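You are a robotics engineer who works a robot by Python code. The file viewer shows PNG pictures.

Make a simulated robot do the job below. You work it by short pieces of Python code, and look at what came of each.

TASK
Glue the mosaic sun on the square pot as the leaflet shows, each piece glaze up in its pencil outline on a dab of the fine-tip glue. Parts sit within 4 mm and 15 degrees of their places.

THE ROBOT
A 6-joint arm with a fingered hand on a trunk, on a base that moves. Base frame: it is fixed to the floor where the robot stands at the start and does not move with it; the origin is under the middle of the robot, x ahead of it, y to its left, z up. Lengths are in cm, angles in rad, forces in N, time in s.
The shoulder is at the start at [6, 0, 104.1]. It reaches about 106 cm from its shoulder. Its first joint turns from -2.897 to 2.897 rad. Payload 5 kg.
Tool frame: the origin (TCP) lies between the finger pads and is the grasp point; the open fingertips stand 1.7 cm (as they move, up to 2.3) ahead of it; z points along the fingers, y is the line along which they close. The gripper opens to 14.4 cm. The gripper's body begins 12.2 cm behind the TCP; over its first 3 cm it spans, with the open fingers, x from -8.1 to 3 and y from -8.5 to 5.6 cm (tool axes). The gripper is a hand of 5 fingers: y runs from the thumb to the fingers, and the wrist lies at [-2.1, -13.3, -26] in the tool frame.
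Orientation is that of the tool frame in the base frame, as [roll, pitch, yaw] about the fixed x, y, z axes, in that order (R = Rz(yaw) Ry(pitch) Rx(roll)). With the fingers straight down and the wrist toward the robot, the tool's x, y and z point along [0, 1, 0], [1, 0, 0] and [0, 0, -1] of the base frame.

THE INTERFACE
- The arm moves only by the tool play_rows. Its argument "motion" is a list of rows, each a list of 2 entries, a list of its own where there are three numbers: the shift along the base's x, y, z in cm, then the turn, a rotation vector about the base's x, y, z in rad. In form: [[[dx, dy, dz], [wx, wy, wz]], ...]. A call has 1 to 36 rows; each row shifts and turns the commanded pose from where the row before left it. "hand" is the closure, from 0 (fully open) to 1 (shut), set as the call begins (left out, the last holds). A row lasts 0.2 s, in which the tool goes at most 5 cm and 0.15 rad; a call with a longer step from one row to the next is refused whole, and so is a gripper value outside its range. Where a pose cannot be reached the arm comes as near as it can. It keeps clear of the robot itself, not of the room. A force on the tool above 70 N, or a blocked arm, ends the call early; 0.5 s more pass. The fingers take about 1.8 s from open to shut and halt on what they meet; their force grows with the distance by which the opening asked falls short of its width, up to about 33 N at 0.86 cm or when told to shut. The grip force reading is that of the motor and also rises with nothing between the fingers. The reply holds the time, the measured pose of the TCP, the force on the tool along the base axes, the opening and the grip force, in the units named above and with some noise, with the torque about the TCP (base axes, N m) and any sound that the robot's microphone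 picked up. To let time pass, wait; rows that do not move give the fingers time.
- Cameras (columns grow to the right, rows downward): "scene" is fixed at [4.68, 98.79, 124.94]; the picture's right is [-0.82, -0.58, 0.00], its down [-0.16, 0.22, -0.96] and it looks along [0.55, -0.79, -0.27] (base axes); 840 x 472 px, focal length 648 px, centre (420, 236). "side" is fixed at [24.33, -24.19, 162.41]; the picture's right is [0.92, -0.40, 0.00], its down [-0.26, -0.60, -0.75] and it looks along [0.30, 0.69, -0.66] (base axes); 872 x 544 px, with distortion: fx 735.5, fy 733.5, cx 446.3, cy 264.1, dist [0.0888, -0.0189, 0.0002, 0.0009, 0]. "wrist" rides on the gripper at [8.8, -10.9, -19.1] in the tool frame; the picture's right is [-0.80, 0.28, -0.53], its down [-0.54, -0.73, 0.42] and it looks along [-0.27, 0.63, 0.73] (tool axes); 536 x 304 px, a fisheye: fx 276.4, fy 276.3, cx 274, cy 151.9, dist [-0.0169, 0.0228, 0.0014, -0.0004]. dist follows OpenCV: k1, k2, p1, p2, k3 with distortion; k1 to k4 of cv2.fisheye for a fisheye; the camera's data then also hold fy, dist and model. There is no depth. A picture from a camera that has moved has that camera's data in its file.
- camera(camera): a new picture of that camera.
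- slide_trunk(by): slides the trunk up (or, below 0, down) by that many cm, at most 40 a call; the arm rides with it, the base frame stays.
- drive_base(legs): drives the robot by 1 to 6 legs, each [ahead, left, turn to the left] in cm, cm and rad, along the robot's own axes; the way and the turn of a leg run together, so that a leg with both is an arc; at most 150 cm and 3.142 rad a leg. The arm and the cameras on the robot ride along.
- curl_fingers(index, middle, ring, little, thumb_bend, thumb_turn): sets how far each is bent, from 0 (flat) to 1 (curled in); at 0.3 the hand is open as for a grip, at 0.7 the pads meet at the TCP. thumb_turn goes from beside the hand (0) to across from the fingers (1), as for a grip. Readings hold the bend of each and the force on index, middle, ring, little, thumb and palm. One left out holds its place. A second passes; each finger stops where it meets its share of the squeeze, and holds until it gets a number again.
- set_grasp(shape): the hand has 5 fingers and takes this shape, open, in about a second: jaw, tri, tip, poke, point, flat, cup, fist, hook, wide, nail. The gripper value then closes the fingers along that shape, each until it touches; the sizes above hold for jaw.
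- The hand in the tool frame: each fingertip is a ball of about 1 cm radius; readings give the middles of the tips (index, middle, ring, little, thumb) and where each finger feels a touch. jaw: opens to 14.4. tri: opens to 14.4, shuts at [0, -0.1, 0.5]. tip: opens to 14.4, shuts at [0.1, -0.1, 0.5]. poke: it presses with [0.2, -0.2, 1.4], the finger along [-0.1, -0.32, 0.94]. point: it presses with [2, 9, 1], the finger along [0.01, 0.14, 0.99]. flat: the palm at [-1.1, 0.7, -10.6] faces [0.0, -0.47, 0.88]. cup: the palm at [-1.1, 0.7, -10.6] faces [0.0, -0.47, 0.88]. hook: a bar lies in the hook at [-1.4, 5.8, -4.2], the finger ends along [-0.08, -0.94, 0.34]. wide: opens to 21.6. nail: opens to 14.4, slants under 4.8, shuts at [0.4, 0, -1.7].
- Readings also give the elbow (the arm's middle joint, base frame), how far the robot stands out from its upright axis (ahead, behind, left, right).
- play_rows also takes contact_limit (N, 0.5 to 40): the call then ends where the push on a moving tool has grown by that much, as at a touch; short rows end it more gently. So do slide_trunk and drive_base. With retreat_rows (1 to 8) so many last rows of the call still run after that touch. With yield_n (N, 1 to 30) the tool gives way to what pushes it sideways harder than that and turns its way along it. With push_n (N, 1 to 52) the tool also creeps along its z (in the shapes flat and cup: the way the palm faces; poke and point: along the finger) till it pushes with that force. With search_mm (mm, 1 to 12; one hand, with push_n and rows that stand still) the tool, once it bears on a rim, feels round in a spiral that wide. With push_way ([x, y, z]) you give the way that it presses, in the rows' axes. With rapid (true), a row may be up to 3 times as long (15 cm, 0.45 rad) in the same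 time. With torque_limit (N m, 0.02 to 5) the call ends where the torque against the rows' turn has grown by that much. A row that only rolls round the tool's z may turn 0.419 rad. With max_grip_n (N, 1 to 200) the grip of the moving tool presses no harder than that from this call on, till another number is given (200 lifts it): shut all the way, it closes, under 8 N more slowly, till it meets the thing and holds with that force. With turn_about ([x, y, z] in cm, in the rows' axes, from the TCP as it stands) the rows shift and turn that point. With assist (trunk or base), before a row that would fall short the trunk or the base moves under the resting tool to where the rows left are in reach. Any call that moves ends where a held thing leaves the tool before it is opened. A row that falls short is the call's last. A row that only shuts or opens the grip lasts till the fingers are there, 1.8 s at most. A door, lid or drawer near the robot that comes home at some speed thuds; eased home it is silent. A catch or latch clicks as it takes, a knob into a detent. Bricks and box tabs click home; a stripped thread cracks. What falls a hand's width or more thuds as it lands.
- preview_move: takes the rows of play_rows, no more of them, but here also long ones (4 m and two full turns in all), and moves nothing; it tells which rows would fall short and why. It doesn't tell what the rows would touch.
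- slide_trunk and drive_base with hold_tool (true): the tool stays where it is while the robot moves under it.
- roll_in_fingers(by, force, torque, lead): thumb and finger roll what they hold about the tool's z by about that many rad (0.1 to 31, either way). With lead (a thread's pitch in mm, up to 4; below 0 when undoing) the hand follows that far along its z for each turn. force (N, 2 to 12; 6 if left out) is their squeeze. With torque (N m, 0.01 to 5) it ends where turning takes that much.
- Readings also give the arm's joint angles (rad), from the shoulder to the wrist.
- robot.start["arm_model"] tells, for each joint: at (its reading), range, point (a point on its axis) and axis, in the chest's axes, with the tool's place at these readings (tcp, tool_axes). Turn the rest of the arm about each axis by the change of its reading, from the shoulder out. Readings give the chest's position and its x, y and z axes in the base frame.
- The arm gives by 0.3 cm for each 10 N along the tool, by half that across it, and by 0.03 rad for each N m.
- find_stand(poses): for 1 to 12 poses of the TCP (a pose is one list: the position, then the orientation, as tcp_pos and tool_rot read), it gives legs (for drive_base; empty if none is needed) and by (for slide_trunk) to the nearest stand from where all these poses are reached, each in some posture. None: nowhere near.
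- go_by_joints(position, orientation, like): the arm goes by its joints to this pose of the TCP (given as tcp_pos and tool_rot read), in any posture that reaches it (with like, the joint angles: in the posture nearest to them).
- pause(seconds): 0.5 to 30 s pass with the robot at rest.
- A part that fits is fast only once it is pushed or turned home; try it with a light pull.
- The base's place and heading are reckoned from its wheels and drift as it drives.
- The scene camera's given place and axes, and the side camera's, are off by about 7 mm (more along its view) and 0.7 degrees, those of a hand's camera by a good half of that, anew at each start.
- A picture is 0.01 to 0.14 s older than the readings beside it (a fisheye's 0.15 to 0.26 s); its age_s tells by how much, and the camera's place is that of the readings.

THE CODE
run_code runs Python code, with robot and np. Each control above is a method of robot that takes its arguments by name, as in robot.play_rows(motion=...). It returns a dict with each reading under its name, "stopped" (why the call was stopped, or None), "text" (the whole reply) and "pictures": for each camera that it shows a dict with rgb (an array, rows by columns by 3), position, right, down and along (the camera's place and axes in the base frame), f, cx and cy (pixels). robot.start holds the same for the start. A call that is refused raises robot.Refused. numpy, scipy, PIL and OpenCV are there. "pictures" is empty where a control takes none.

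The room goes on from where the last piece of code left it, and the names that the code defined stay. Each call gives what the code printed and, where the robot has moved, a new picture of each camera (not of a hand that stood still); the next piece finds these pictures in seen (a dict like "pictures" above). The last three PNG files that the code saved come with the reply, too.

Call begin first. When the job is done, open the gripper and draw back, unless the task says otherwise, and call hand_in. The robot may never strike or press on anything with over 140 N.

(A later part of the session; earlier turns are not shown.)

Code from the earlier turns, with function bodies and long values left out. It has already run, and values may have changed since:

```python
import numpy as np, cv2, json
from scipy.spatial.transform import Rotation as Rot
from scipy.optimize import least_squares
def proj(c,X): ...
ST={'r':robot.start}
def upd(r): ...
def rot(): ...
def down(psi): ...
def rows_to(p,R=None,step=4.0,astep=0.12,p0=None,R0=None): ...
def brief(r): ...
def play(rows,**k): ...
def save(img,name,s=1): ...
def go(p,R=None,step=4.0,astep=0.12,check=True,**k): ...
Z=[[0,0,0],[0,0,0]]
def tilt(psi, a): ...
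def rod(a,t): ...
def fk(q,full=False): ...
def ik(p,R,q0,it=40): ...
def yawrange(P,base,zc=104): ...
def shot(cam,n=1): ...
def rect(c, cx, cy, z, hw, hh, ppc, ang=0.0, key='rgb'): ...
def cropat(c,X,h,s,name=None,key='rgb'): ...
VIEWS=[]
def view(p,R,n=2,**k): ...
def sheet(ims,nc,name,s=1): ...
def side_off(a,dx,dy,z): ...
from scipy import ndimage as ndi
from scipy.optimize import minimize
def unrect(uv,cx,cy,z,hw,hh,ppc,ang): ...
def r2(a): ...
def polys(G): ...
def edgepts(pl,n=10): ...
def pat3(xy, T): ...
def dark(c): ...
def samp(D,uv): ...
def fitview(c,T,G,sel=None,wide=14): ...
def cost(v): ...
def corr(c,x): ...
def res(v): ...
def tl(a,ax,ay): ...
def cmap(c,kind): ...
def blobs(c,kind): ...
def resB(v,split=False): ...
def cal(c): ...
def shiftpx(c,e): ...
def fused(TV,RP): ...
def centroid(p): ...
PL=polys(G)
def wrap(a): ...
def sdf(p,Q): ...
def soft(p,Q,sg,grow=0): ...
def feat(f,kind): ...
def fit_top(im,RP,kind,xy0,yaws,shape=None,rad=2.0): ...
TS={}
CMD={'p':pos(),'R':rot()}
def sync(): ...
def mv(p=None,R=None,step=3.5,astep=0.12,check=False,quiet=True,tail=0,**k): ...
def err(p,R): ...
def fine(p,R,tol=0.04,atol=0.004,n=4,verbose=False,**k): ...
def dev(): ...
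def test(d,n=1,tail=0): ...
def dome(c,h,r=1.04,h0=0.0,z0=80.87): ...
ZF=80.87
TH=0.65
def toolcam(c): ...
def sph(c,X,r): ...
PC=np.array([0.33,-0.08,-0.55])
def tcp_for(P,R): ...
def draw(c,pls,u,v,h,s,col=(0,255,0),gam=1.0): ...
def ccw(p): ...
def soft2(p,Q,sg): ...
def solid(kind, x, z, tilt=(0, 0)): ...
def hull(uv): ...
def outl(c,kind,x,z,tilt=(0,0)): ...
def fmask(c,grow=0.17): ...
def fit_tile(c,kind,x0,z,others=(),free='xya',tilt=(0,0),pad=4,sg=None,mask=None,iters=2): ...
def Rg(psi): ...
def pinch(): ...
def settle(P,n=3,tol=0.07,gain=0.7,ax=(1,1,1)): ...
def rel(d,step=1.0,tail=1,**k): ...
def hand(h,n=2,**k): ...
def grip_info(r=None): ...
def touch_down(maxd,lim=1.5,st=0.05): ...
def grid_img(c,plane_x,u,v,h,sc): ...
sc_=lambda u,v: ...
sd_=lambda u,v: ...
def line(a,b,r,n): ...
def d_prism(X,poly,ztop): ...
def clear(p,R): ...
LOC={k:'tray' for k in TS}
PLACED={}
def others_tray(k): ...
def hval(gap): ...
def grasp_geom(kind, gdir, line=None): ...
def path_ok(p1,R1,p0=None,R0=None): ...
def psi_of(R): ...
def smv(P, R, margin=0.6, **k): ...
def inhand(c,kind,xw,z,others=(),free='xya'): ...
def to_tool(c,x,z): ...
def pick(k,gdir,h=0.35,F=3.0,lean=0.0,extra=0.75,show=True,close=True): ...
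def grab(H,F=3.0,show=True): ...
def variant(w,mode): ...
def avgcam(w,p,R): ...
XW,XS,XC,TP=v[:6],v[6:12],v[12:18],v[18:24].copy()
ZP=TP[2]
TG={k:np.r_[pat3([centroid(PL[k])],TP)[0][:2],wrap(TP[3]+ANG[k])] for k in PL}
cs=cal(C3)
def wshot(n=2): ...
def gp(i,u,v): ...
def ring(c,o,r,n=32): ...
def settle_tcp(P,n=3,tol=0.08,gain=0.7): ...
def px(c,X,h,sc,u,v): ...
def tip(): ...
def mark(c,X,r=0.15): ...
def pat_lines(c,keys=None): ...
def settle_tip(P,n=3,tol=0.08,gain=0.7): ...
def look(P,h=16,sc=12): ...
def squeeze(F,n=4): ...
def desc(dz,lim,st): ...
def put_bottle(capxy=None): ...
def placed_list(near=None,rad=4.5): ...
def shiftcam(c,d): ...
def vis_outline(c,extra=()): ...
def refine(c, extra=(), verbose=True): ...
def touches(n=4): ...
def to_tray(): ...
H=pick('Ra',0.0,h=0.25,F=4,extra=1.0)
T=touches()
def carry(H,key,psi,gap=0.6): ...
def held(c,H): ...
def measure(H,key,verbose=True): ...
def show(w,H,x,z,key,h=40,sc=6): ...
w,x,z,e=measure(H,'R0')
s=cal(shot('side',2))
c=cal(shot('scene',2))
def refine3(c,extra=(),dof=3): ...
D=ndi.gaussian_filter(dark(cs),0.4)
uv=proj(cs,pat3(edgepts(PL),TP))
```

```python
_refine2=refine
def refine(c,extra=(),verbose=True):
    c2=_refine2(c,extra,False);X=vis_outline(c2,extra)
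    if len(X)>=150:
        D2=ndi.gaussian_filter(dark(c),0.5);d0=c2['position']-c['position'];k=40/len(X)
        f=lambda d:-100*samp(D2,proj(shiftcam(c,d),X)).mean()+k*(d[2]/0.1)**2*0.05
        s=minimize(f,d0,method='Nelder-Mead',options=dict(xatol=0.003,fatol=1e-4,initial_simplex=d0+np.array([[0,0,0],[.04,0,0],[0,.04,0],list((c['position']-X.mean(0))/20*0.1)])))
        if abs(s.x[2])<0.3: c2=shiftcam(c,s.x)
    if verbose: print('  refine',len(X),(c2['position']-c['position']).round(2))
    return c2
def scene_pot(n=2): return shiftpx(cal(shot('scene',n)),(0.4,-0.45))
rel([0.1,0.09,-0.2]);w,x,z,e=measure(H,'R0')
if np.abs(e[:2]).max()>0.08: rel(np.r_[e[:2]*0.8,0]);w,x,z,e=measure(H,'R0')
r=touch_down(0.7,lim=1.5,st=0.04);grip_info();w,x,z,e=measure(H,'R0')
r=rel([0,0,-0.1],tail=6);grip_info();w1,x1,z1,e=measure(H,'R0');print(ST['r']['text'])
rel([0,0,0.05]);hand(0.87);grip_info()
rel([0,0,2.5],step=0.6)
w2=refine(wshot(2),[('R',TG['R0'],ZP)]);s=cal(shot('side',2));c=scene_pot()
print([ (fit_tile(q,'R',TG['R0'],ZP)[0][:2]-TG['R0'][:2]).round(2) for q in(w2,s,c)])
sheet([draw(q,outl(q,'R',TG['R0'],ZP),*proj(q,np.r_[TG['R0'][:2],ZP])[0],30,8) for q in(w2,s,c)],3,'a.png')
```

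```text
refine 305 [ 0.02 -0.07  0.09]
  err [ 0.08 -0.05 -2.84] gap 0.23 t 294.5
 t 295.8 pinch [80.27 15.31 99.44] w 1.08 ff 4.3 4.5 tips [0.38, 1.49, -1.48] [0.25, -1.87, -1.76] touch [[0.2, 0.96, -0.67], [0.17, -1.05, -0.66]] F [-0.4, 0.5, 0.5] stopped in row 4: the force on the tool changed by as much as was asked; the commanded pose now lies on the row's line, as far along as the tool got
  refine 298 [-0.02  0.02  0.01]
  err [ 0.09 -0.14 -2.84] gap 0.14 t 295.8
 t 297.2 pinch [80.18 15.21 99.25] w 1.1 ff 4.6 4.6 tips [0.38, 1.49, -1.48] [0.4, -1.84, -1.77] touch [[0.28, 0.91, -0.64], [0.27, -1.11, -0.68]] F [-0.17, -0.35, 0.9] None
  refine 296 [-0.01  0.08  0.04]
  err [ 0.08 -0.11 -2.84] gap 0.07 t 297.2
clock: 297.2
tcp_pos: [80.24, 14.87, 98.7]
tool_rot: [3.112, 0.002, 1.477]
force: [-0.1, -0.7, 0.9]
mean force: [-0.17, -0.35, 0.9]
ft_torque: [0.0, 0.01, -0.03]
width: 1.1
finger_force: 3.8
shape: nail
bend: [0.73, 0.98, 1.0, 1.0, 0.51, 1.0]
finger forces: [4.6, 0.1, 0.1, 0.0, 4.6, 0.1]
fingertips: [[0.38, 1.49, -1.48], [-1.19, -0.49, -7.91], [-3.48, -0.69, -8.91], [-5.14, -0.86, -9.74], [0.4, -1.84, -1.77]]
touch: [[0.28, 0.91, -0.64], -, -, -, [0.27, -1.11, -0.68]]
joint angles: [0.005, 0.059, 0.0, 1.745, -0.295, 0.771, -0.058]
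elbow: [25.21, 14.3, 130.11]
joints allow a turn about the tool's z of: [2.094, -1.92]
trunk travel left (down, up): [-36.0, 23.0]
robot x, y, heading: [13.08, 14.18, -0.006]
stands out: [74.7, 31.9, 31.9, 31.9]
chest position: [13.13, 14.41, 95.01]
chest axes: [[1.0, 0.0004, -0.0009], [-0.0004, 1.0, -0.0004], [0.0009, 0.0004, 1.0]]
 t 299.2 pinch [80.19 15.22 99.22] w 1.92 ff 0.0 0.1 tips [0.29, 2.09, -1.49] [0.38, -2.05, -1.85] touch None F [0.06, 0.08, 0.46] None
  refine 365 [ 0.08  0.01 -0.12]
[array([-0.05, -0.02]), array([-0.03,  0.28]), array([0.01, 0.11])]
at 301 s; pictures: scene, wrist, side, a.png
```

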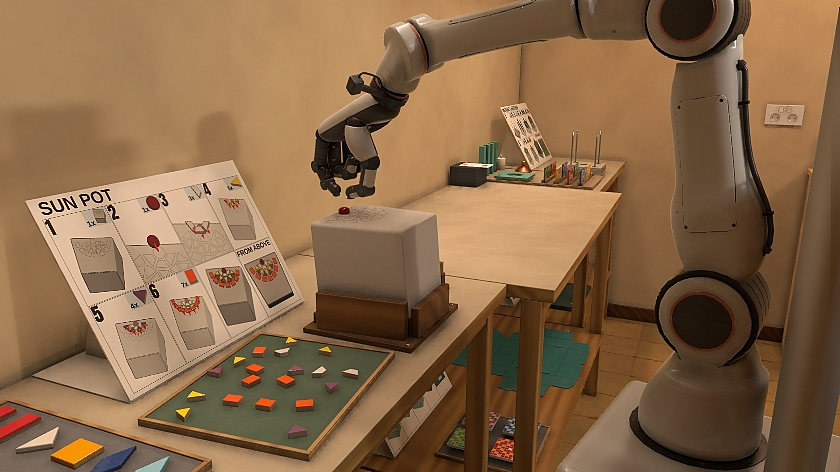

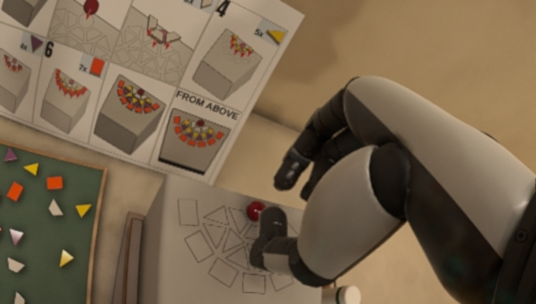

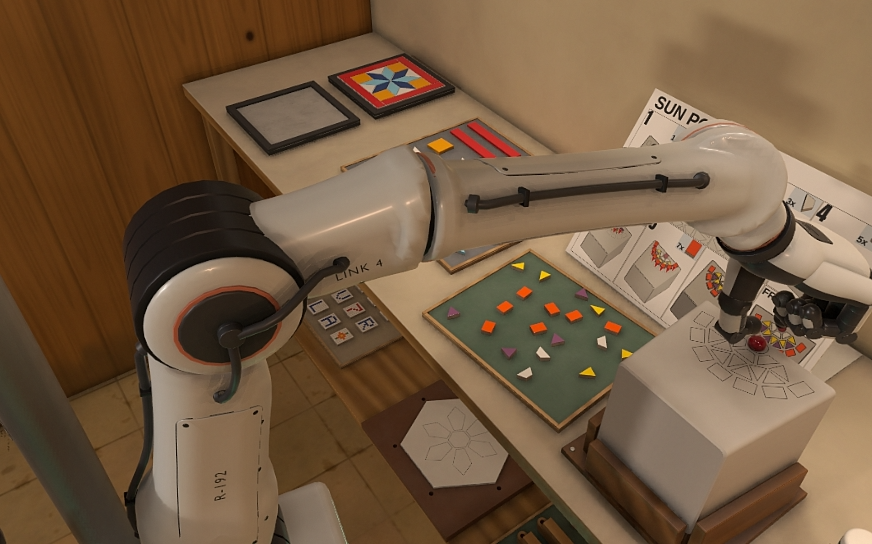

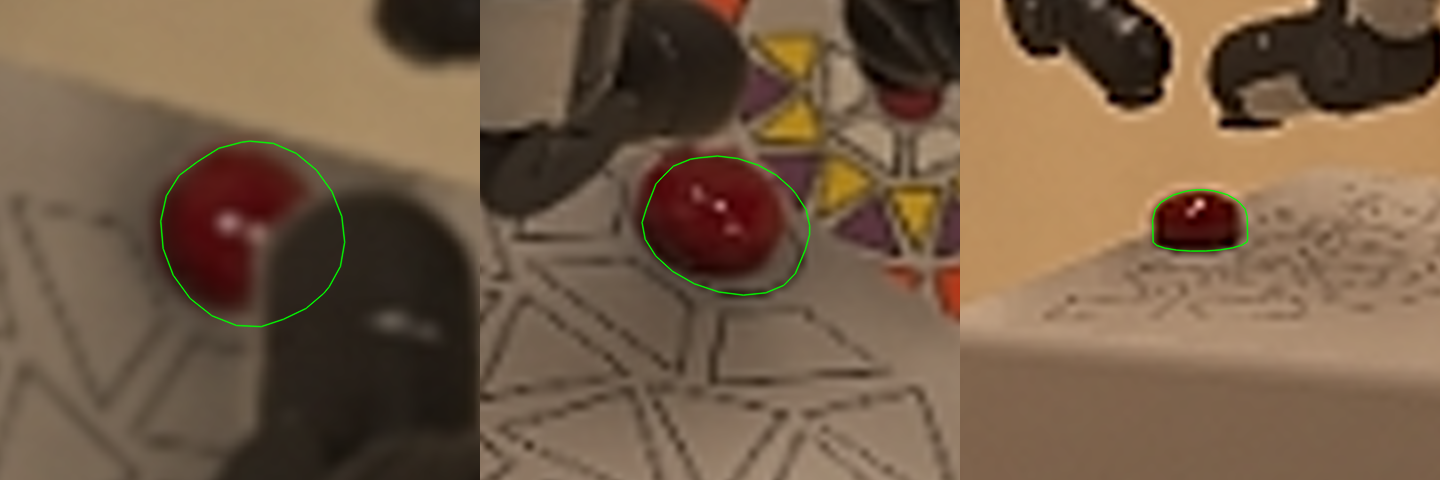

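```python
TPL={'R0':297.0}
DOME=dict(r=0.98,h0=0.5,h=1.08)
def survey(keys,poses=((-0.3,6,3,101.8),),side=True):
    out={k:[] for k in keys};cams=[]
    for a,dx,dy,z in poses:
        mv(side_off(a,dx,dy,z),down(a),step=3.5,astep=0.14,tail=1);w=refine(wshot(2));cams.append(w)
    return cams
PLACED['R0']=TG['R0'].copy()
cams=survey(['R0'],((-0.3,5,0,101.8),))
s=cal(shot('side',2));c=scene_pot()
F=[fit_tile(q,'R',TG['R0'],ZP)[0] for q in(cams[0],s,c)];print([(f[:2]-TG['R0'][:2]).round(2) for f in F])
sheet([draw(q,outl(q,'R',f,ZP)+pat_lines(q,['R0']),*proj(q,np.r_[TG['R0'][:2],ZP])[0],20,12) for q,f in zip((cams[0],s,c),F)]+[draw(q,[],*proj(q,np.r_[TG['R0'][:2],ZP])[0],20,12) for q,f in zip((cams[0],s,c),F)],3,'a.png')
```

```text
refine 756 [-0.02  0.08  0.01]
[array([-0.01,  0.18]), array([0.02, 0.21]), array([0.01, 0.11])]
at 302 s; pictures: scene, wrist, side, a.png
```

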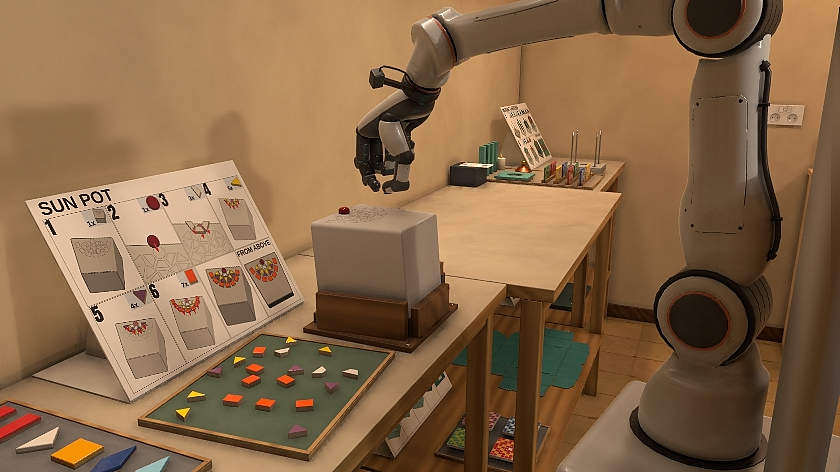

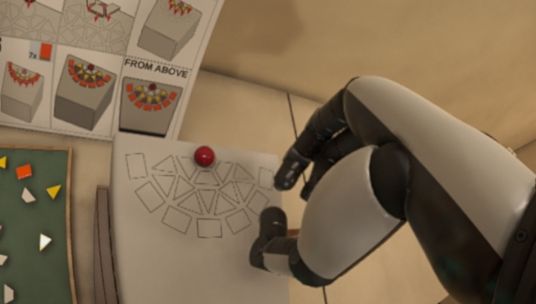

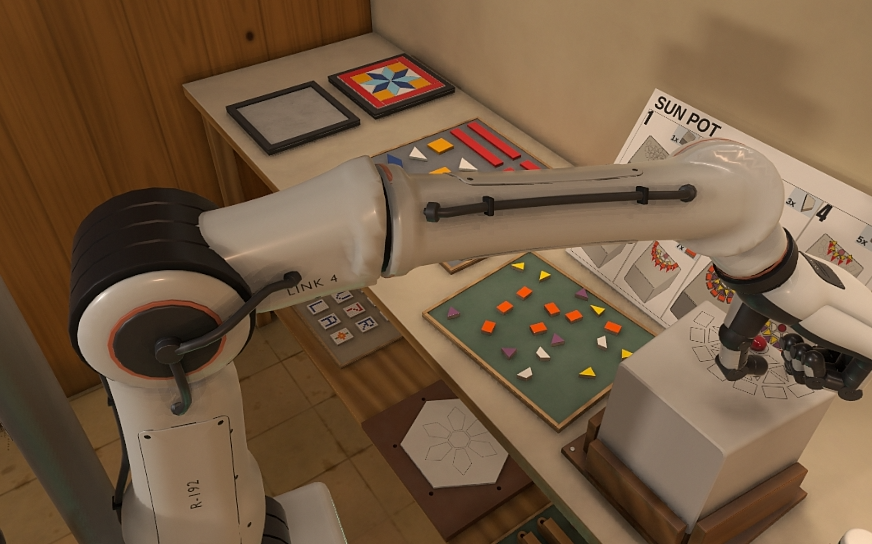

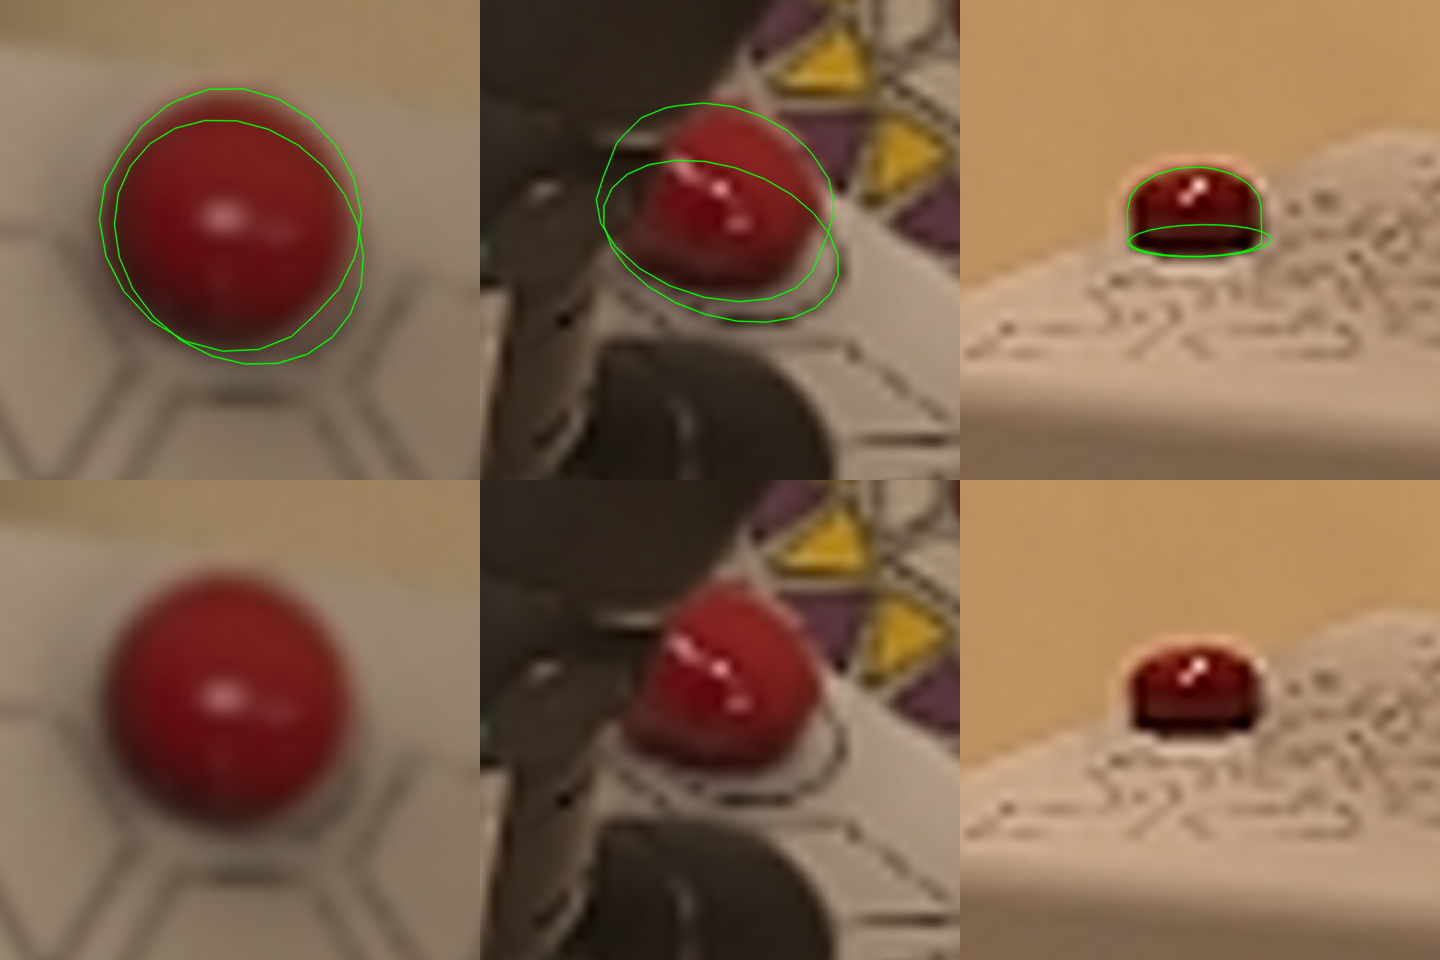

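```python
PLACED['R0']=TG['R0']+[0,0.19,0]
R_=Rg(-np.pi/2);cen=PLACED['R0'][:2]
smv(np.r_[cen,ZP+2.5],R_,astep=0.14,hand=0.84,tail=1);ty=ST['r']['fingertips'][4][1];print(ST['r']['fingertips'][0],ty)
# thumb nail's front edge is at ty+0.72; want it 0.2 short of the nugget
off=(-0.98-0.2)-(ty+0.72)+PC[1]
P=np.r_[cen+R_.apply([0,1,0])[:2]*off,ZP+0.22]
rel(P-pinch()+[0,0,0.2],step=0.6);print(settle(P));grip_info()
for i in range(9):
    r=rel([0,-0.06,0],tail=2);w=refine(wshot(1),verbose=False);s=cal(shot('side',1))
    f=fit_tile(w,'R',PLACED['R0'],ZP)[0]
    print(r['clock'],(w['tcp']+w['R'].apply(PC)).round(2),r['finger forces'][4],r['mean force'],r.get('touch',[0]*5)[4],(f[:2]-TG['R0'][:2]).round(2),(fit_tile(s,'R',PLACED['R0'],ZP)[0][:2]-TG['R0'][:2]).round(2))
    if r['finger forces'][4]>1.2 or f[1]-TG['R0'][1]<0.03: break
sheet([draw(q,pat_lines(q,['R0']),*proj(q,np.r_[TG['R0'][:2],ZP])[0],30,8) for q in(w,s,scene_pot(1))],3,'a.png')
```

```text
[0.36, 2.17, -1.58] -2.15
[ 0.091  0.004 -0.02 ]
 t 306.8 pinch [80.13 15.11 99.17] w 2.21 ff 0.0 0.0 tips [0.36, 2.17, -1.58] [0.3, -2.15, -1.81] touch None F [0.1, 0.0, 0.3] None
307.5 [80.23 15.   99.19] 0.3 [-0.07, 0.37, -0.02] 0 [-0.17  0.36] [ 0.33 -0.04]
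308.2 [80.25 14.87 99.23] 0.7 [-0.26, 0.75, 0.07] [0.19, -1.4, -1.01] [-0.23  0.22] [ 0.47 -0.14]
309.0 [80.26 14.86 99.23] 0.2 [-0.32, 0.51, 0.1] [0.22, -1.49, -0.79] [-0.24  0.28] [ 0.5  -0.11]
310.3 [80.23 14.72 99.15] 3.2 [-0.23, 1.27, 1.13] [0.2, -1.55, -0.94] [-0.22  0.21] [0.73 1.9 ]
at 310 s; pictures: scene, wrist, side, a.png
```

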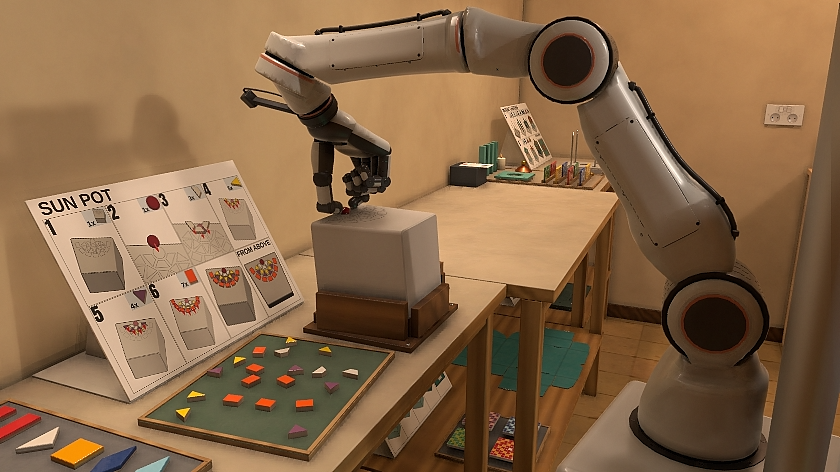

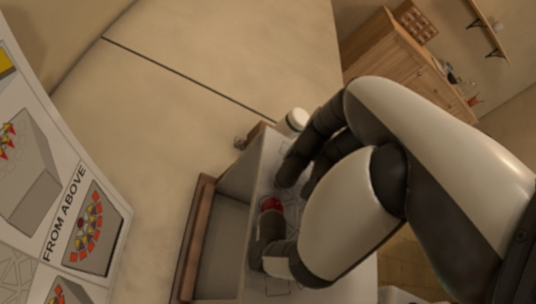

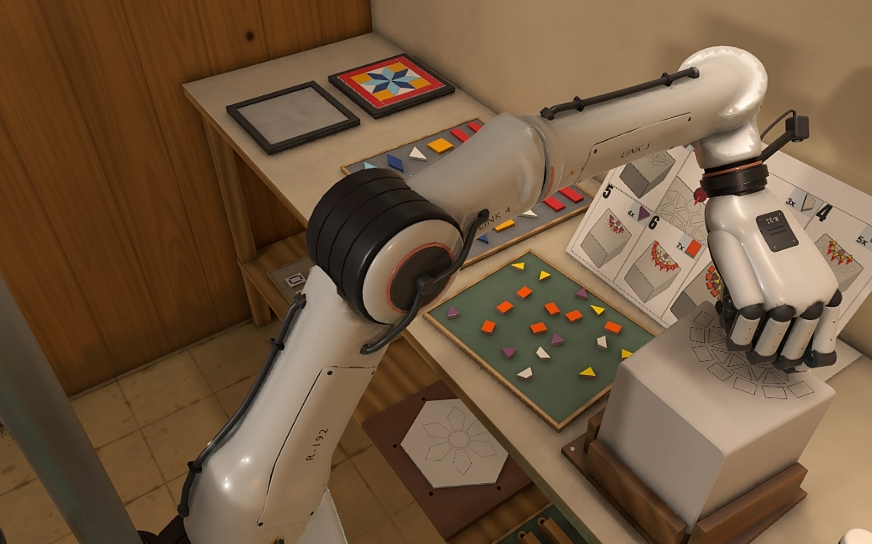

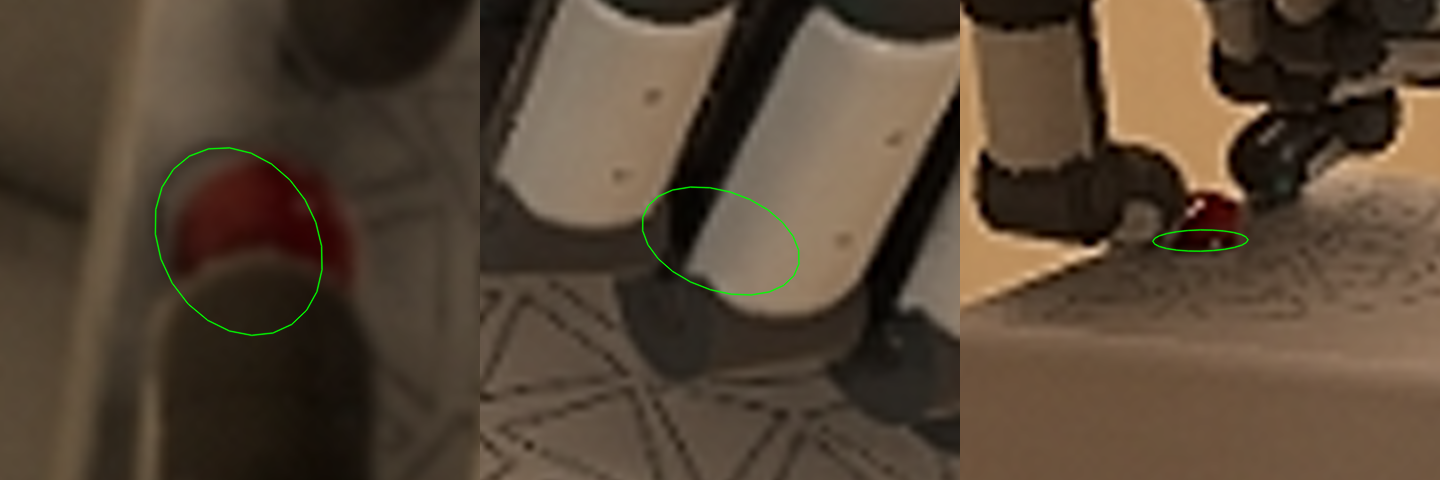

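```python
rel([0,0.35,0.05]);grip_info();rel([0,0,2.5],step=0.8)
cams=survey(['R0'],((-0.3,5,0,101.8),))
s=cal(shot('side',2));c=scene_pot()
F=[fit_tile(q,'R',TG['R0'],ZP)[0] for q in(cams[0],s,c)];print([(f[:2]-TG['R0'][:2]).round(2) for f in F])
sheet([draw(q,[],*proj(q,np.r_[TG['R0'][:2],ZP])[0],20,12) for q,f in zip((cams[0],s,c),F)],3,'a.png')
```

```text
t 310.9 pinch [80.25 15.06 99.09] w 2.33 ff 0.0 0.1 tips [0.36, 2.17, -1.58] [0.47, -2.16, -1.78] touch None F [-0.1, -0.2, 0.7] None
  refine 765 [0.05 0.08 0.05]
[array([-0.01,  0.19]), array([-0.01,  0.18]), array([0.01, 0.11])]
at 315 s; pictures: scene, wrist, side, a.png
```

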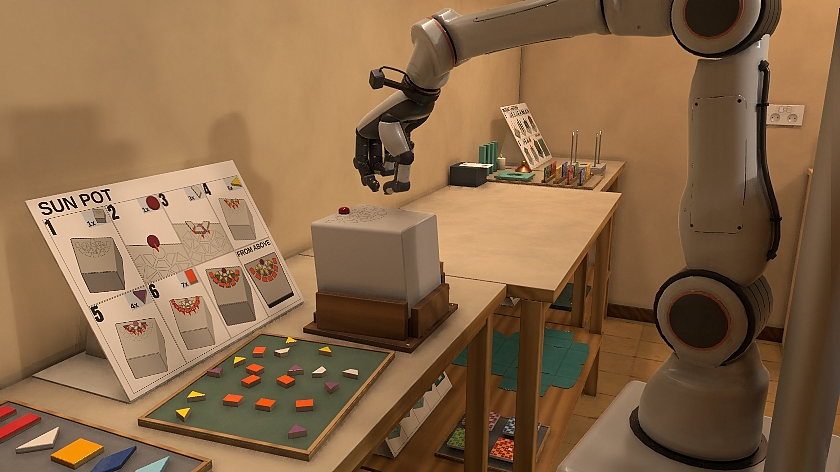

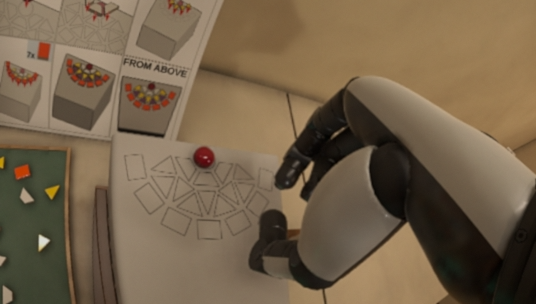

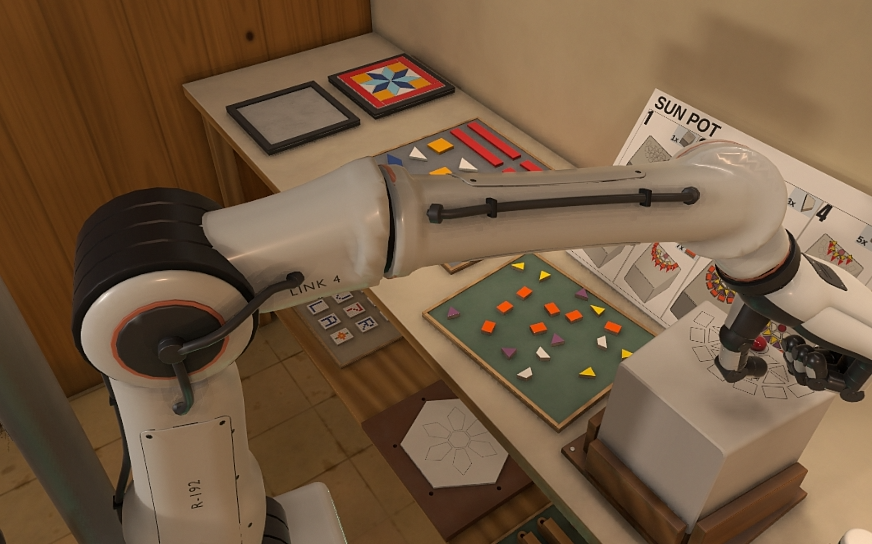

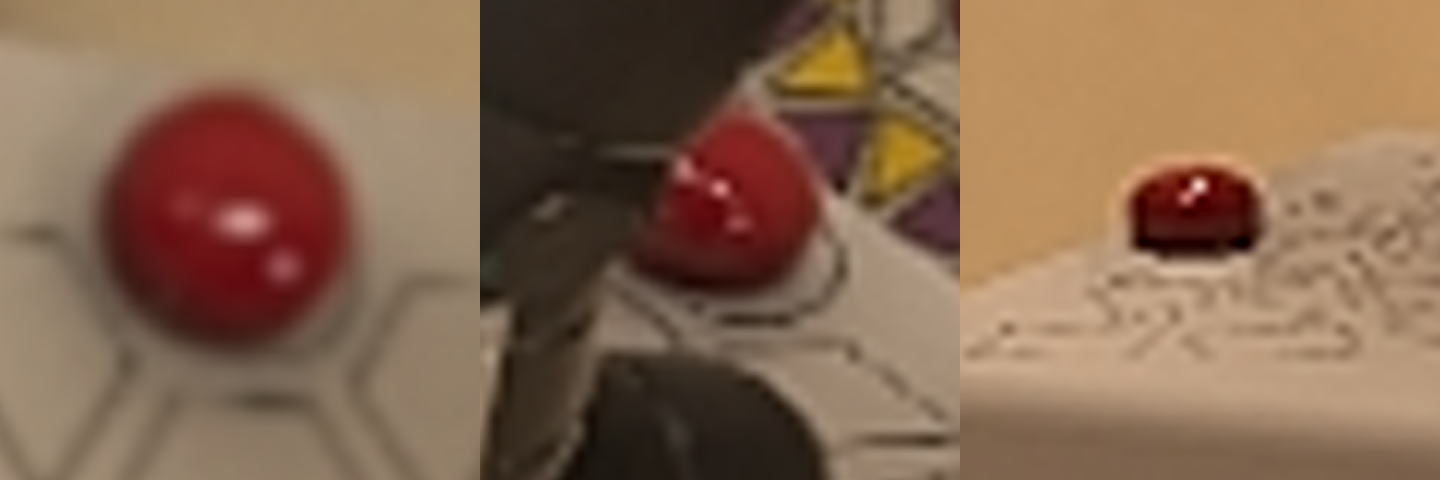

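```python
def refine_tray(c,skip=(),verbose=False,extra=()):
    m=fmask(c,0.25);X=[];U=[]
    for kind,x,z in extra:
        mm=np.zeros_like(m);cv2.fillPoly(mm,[(outl(c,kind,x,z)[-1]*16).astype(np.int32)],1,cv2.LINE_8,4);m|=cv2.dilate(mm,np.ones((5,5),np.uint8))
    for k,x in TS.items():
        if LOC[k]!='tray' or k in skip or k[0]=='R': continue
        uv=outl(c,k[0],x,ZF)[-1].round().astype(int)
        if uv.min()<3 or uv[:,1].max()>300 or uv[:,0].max()>300 or m[uv[:,1],uv[:,0]].any(): continue
        f=fit_tile(c,k[0],x,ZF,others_tray(k),free='xy',mask=m,pad=3,iters=1)
        if f and np.linalg.norm(f[0][:2]-x[:2])<0.4: X.append(np.r_[x[:2],ZF+TH]);U.append(proj(c,np.r_[f[0][:2],ZF+TH])[0])
    if not X: return c
    X=np.array(X);U=np.array(U)
    s=least_squares(lambda d:np.r_[(proj(shiftcam(c,d),X)-U).ravel()/0.35,d/0.08],np.zeros(3),loss='soft_l1')
    if verbose: print('  rtray',len(X),s.x.round(2),round(np.std(s.fun[:-3])*0.35,2))
    return shiftcam(c,s.x)
def cpinch(c): return c['tcp']+c['R'].apply(PC)
def pick(k,gdir,h=0.38,F=3.0,lean=0.0,extra=0.75,show=True,close=True,shift=0.0):
    kind=k[0];gc,wd=grasp_geom(kind,gdir);gc=gc+shift*np.array([-np.sin(gdir),np.cos(gdir)]);psi=wrap(TS[k][2]+gdir);R=Rg(psi)*Rot.from_rotvec([0,lean,0])
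    tgt=lambda x:x[:2]+r2(x[2])@gc
    z0=(CMD['p']+CMD['R'].apply(PC))[2]
    smv(np.r_[tgt(TS[k]),max(ZF+3,min(z0,ZF+8))],R,hand=hval(wd+extra),max_grip_n=F,step=4,astep=0.14)
    smv(np.r_[tgt(TS[k]),ZF+1.3],R,step=1.5,tail=1)
    w0=refine_tray(wshot(),[k]);f,e=fit_tile(w0,kind,TS[k],ZF,others_tray(k));print(k,'psi',round(np.degrees(psi)),'hover fit',(f[:3]-TS[k]).round(2),round(e,2),'w',ST['r']['width'])
    d=f[:2]-TS[k][:2]
    if np.linalg.norm(d)>0.35: raise RuntimeError('tile not where expected')
    P=np.r_[tgt(TS[k])+0.5*d,ZF+h];e=P-cpinch(w0)
    if np.abs(e[:2]).max()>0.15: rel(np.r_[e[:2],-0.2],tail=0);e=np.array([0,0,e[2]+0.2])
    rel(e+[0,0,0.1],step=0.3)
    for i in range(4):
        w1=refine_tray(wshot(),[k]);f1,q=fit_tile(w1,kind,TS[k],ZF,others_tray(k));e=np.r_[0.5*(tgt(f1)+P[:2]),ZF+h]-cpinch(w1)
        if i==3 or (np.abs(e[:2]).max()<0.11 and abs(e[2])<0.06): break
        rel(e*0.75)
    print('  low fit',i,(f1[:3]-TS[k]).round(2),round(q,2),'off',w1['R'].inv().apply(e).round(2),'h',round(cpinch(w1)[2]-ZF,2),'ff',ST['r']['finger forces'])
    H=dict(k=k,kind=kind,gdir=gdir,gc=gc,wd=wd,w=[w0,w1],f=[f,f1],lean=lean)
    if close: grab(H,F,show)
    return H
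def fit_held(H,w,others=(),free='xya'):
    x,z=held(w,H);f,e=fit_tile(w,H['kind'],x,z,others,free=free);return f,e
def grab(H,F=3.0,show=True):
    k,kind=H['k'],H['kind']
    hand(1.0,n=4,max_grip_n=F);grip_info()
    w2=refine_tray(wshot(),[k]);f2,e=fit_tile(w2,kind,H['f'][1],ZF,others_tray(k));H['h']=cpinch(w2)[2]-ZF
    H['t'],H['a']=to_tool(w2,f2,ZF);c2=cal(shot('scene',1));print('  closed fit',(f2[:3]-TS[k]).round(2),round(e,2),'tool',H['t'].round(2),'turn in grip',round(np.degrees(wrap(H['a']+H['gdir']))))
    rel([0,0,2.0],step=0.6,tail=2);grip_info();LOC[k]='hand'
    r=ST['r']
    if min(r['finger forces'][0],r['finger forces'][4])<1 or r['width']<H['wd']-1.35: print('  NOT HELD?');H['ok']=False
    else: H['ok']=True
    w3=wshot(3);f3,e=fit_held(H,w3);ft,e2=fit_held(H,w3,free='xyauv');H['t'],H['a']=to_tool(w3,f3,f3[3]);print('  lifted fit',round(e,2),'tool',H['t'].round(2),'turn',round(np.degrees(wrap(H['a']+H['gdir']))),'tilt',np.degrees(ft[4:]).round(),round(e2,2))
    H['w']+=[w2,w3];H['f']+=[f2,f3];c3=cal(shot('scene',1))
    if show: sheet([draw(w,outl(w,kind,f,f[3]),272,203,30,6.5,gam=0.7) for w,f in zip(H['w'],H['f'])]+[draw(w,[],272,203,30,6.5,gam=0.7) for w in H['w'][2:]]+[draw(c,[],*proj(c,np.r_[f[:2],f[3]+1])[0],30,6.5,gam=0.7) for c,f in((c2,f2),(c3,f3))],4,'pick.png')
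def remeasure(k,x0):
    LOC[k]='tray';TS[k]=np.array(x0[:3]);a=psi_of(CMD['R']);R=Rg(np.clip(a,-1.2,0.6))
    P=np.r_[x0[:2],ZF+3.0]-R.apply([3.0,1.0,0]);P[2]=ZF+3.0
    if path_ok(tcp_for(P,R),R).min()<0.8: P=np.r_[x0[:2],ZF+5]+[-3,3,0]
    smv(P,R,tail=1);w=refine_tray(wshot(2),[k]);f,e=fit_tile(w,k[0],x0,ZF,others_tray(k));TS[k]=f[:3].copy();TS[k][2]=wrap(TS[k][2]);return w,f,e
def to_spot(H,xy,yaw,drop=0.35,op=0.45):
    k=H['k'];psi=wrap(yaw-H['a']);R=Rg(psi)*Rot.from_rotvec([0,H['lean'],0])
    P=np.r_[xy,ZF+drop]-R.apply(H['t'])+R.apply(PC)
    smv(P+[0,0,2],R,astep=0.14);rel([0,0,-1.85],step=0.6)
    for i in range(3):
        w=wshot(2);x,z=held(w,H);w=refine_tray(w,extra=[(H['kind'],x,z)]);x,z=held(w,H)
        if abs(z-ZF-drop)<0.07 or i==2: break
        rel([0,0,(ZF+drop-z)*0.8])
    f,e=fit_held(H,w);T=touches(3);print('  before release: est',x.round(2),'refit',(f[:3]-x).round(2),'gap',round(z-ZF,2),'touch',T.round(2).tolist())
    wd=ST['r']['width'];hand(1-(wd+0.15+op)/14.4,n=2);grip_info();w1=refine_tray(wshot(2),[k])
    rel([0,0,2],step=0.7,tail=0)
    w2,f2,e=remeasure(k,f);d=f2[:3]-f[:3];d[2]=wrap(d[2]);print('  LANDED',TS[k].round(2),'shift in tool axes',R.inv().apply([d[0],d[1],0])[:2].round(2),'turn',round(np.degrees(d[2]),1),round(e,2))
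    sheet([draw(q,outl(q,H['kind'],g,g[3]),*proj(q,np.r_[g[:2],g[3]])[0],30,6.5,gam=0.7) for q,g in((w,f),(w1,f2),(w2,f2))],3,'put.png')
smv([66,36,104],Rg(0.1),step=4.5)
H=pick('Wb',0.0)
```

```text
Wb psi 7 hover fit [-0.02  0.08  0.01] 0.11 w 1.29
  low fit 1 [-0.03  0.05  0.01] 0.22 off [ 0.03  0.02 -0.  ] h 0.38 ff [0.0, 0.0, 0.0, 0.0, 0.0, 0.0]
 t 322.8 pinch [65.9  36.86 81.05] w 0.6 ff 2.4 2.2 tips [0.53, 1.29, -1.54] [0.24, -1.47, -1.76] touch [[0.13, 0.59, -0.8], [-0.18, -0.71, -0.7]] F [-0.1, 0.13, 0.25] None
  closed fit [-0.05  0.16  0.04] 0.3 tool [ 0.48  0.   -0.26] turn in grip 2
 t 324.1 pinch [66.04 37.08 83.1 ] w 0.65 ff 2.1 2.1 tips [0.53, 1.29, -1.54] [0.24, -1.47, -1.76] touch [[-0.04, 0.65, -0.7], [-0.07, -0.73, -0.65]] F [-0.01, -0.11, 0.01] None
  lifted fit 0.4 tool [ 0.61  0.03 -0.26] turn 11 tilt [-12.  12.] 0.4
at 324 s; pictures: scene, wrist, side, pick.png
```

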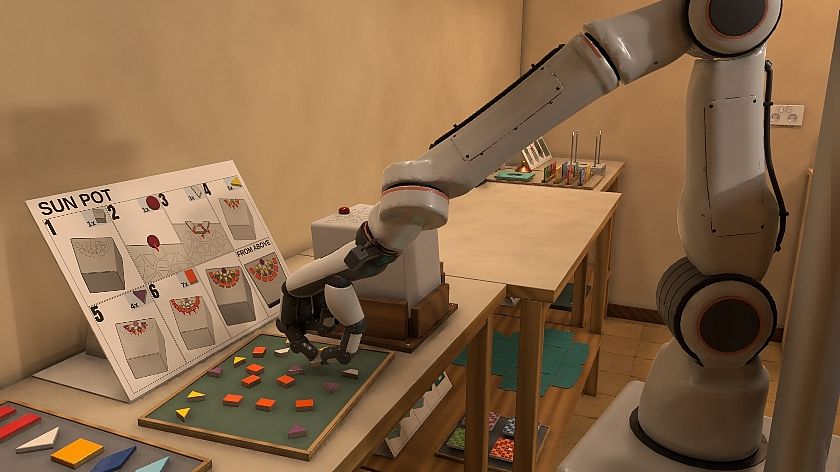

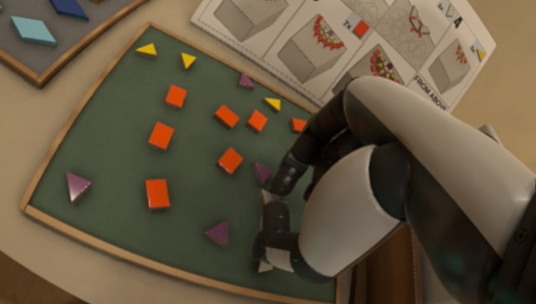

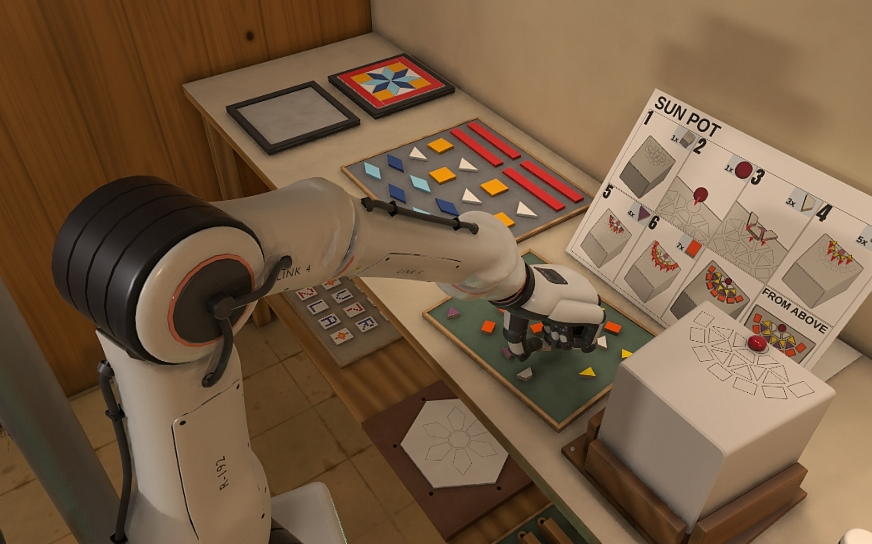

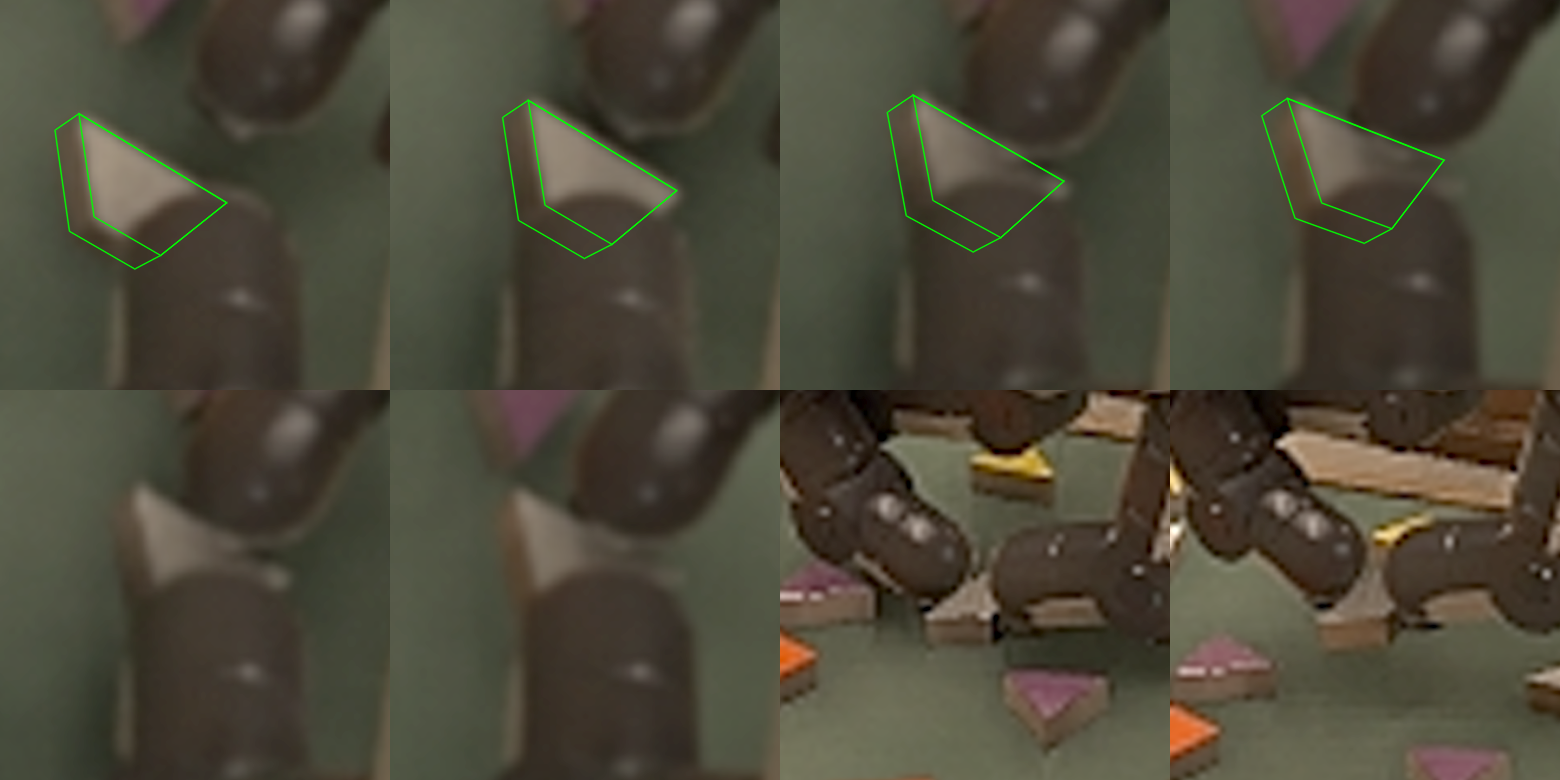

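```python
def fit_tile(c,kind,x0,z,others=(),free='xya',tilt=(0,0),pad=4,sg=None,mask=None,iters=2,prior=None,shade=True):
    wr=c.get('model')=='fisheye';sg=sg or (0.85 if wr else 0.55)
    x=np.array(list(x0[:3])+[z,tilt[0],tilt[1]],float);xp=x.copy();idx=[i for i,ch in enumerate('xyazuv') if ch in free and not(kind=='R' and ch=='a')]
    fm=fmask(c) if mask is None else mask;img=c['fl'];H,Wd=fm.shape
    dist=cv2.distanceTransform((1-fm).astype(np.uint8),cv2.DIST_L2,3) if wr else None
    for it in range(iters):
        m=np.zeros((H,Wd),np.uint8);cv2.fillPoly(m,[(outl(c,kind,x,x[3],x[4:])[-1]*16).astype(np.int32)],1,cv2.LINE_8,4)
        m=cv2.dilate(m,cv2.getStructuringElement(cv2.MORPH_ELLIPSE,(2*pad+1,2*pad+1)))*(1-fm)
        vv,uu=np.nonzero(m);Q=np.c_[uu,vv].astype(float);Y=img[vv,uu]
        if len(Q)<30: return None
        q=(Q-Q.mean(0))/20;B=[np.ones(len(Q)),q[:,0],q[:,1]];OB=[];TB=[np.ones(len(Q))]
        near=wr and shade and dist[vv,uu].min()<4
        if near: ao=np.exp(-dist[vv,uu]/5);B.append(ao);TB+=[q[:,0],q[:,1],ao]
        for k2,x2,z2 in others:
            o=outl(c,k2,x2,z2);hs=soft2(o[-1],Q,sg)
            if hs.max()>0.05: OB+=[hs]+([soft2(o[0],Q,sg)] if k2!='R' else [])
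        if kind=='R': Y=(Y[:,0]/(Y.sum(1)+1)*300)[:,None]
        else:
            L=Y.mean(1,keepdims=True);Y=np.c_[(0.6 if near else 1.0)*L,2.0*(Y[:,:1]-Y[:,1:2]*1.12),1.5*(Y[:,2:3]-0.75*Y[:,1:2])]
        def rs(v):
            xx=x.copy();xx[idx]=v;o=outl(c,kind,xx,xx[3],xx[4:]);hs=soft2(o[-1],Q,sg)
            tp=[soft2(o[0],Q,sg)*t for t in TB] if kind!='R' else []
            A=np.array(B+[b*(1-hs) for b in OB]+[hs]+tp).T
            r=(A@np.linalg.solve(A.T@A+1e-2*np.eye(A.shape[1]),A.T@Y)-Y).ravel()
            return r if prior is None else np.r_[r,np.repeat((v-xp[idx])/np.array(prior)[idx],9)*3.0]
        s=least_squares(rs,x[idx],loss='soft_l1',f_scale=8,x_scale=0.1,max_nfev=25,jac=lambda v:np.array([(rs(v+0.01*e)-rs(v-0.01*e))/0.02 for e in np.eye(len(v))]).T)
        x[idx]=s.x
    return x,np.sqrt((s.fun**2).mean())/np.sqrt(Y.var(0).mean())
for w,f in zip(H['w'],H['f']):
    g,e=fit_tile(w,'W',f,f[3]);t,a=to_tool(w,g,g[3]);print(t.round(2),round(np.degrees(a),1),round(e,2))
H['t'],H['a']=to_tool(H['w'][2],fit_tile(H['w'][2],'W',H['f'][2],ZF)[0],ZF)
to_spot(H,[66.0,36.5],np.radians(-85))
```

```text
[ 0.77 -0.16  0.64] 0.6 0.15
[ 0.39  0.02 -0.17] 1.2 0.21
[ 0.46  0.01 -0.26] 3.6 0.19
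[ 0.52 -0.08 -0.26] 4.7 0.19
  before release: est [66.05 36.05 -1.48] refit [0.02 0.19 0.06] gap 0.34 touch [[-0.21, 0.63, -0.8], [-0.19, -0.72, -0.68]]
 t 331.6 pinch [66.03 36.21 81.69] w 1.3 ff 0.0 0.0 tips [0.4, 1.64, -1.61] [0.24, -1.79, -1.82] touch None F [0.23, -0.09, 0.15] None
  LANDED [65.87 36.18 -1.46] shift in tool axes [-0.21  0.05] turn -2.7 0.17
at 334 s; pictures: scene, wrist, side, put.png
```

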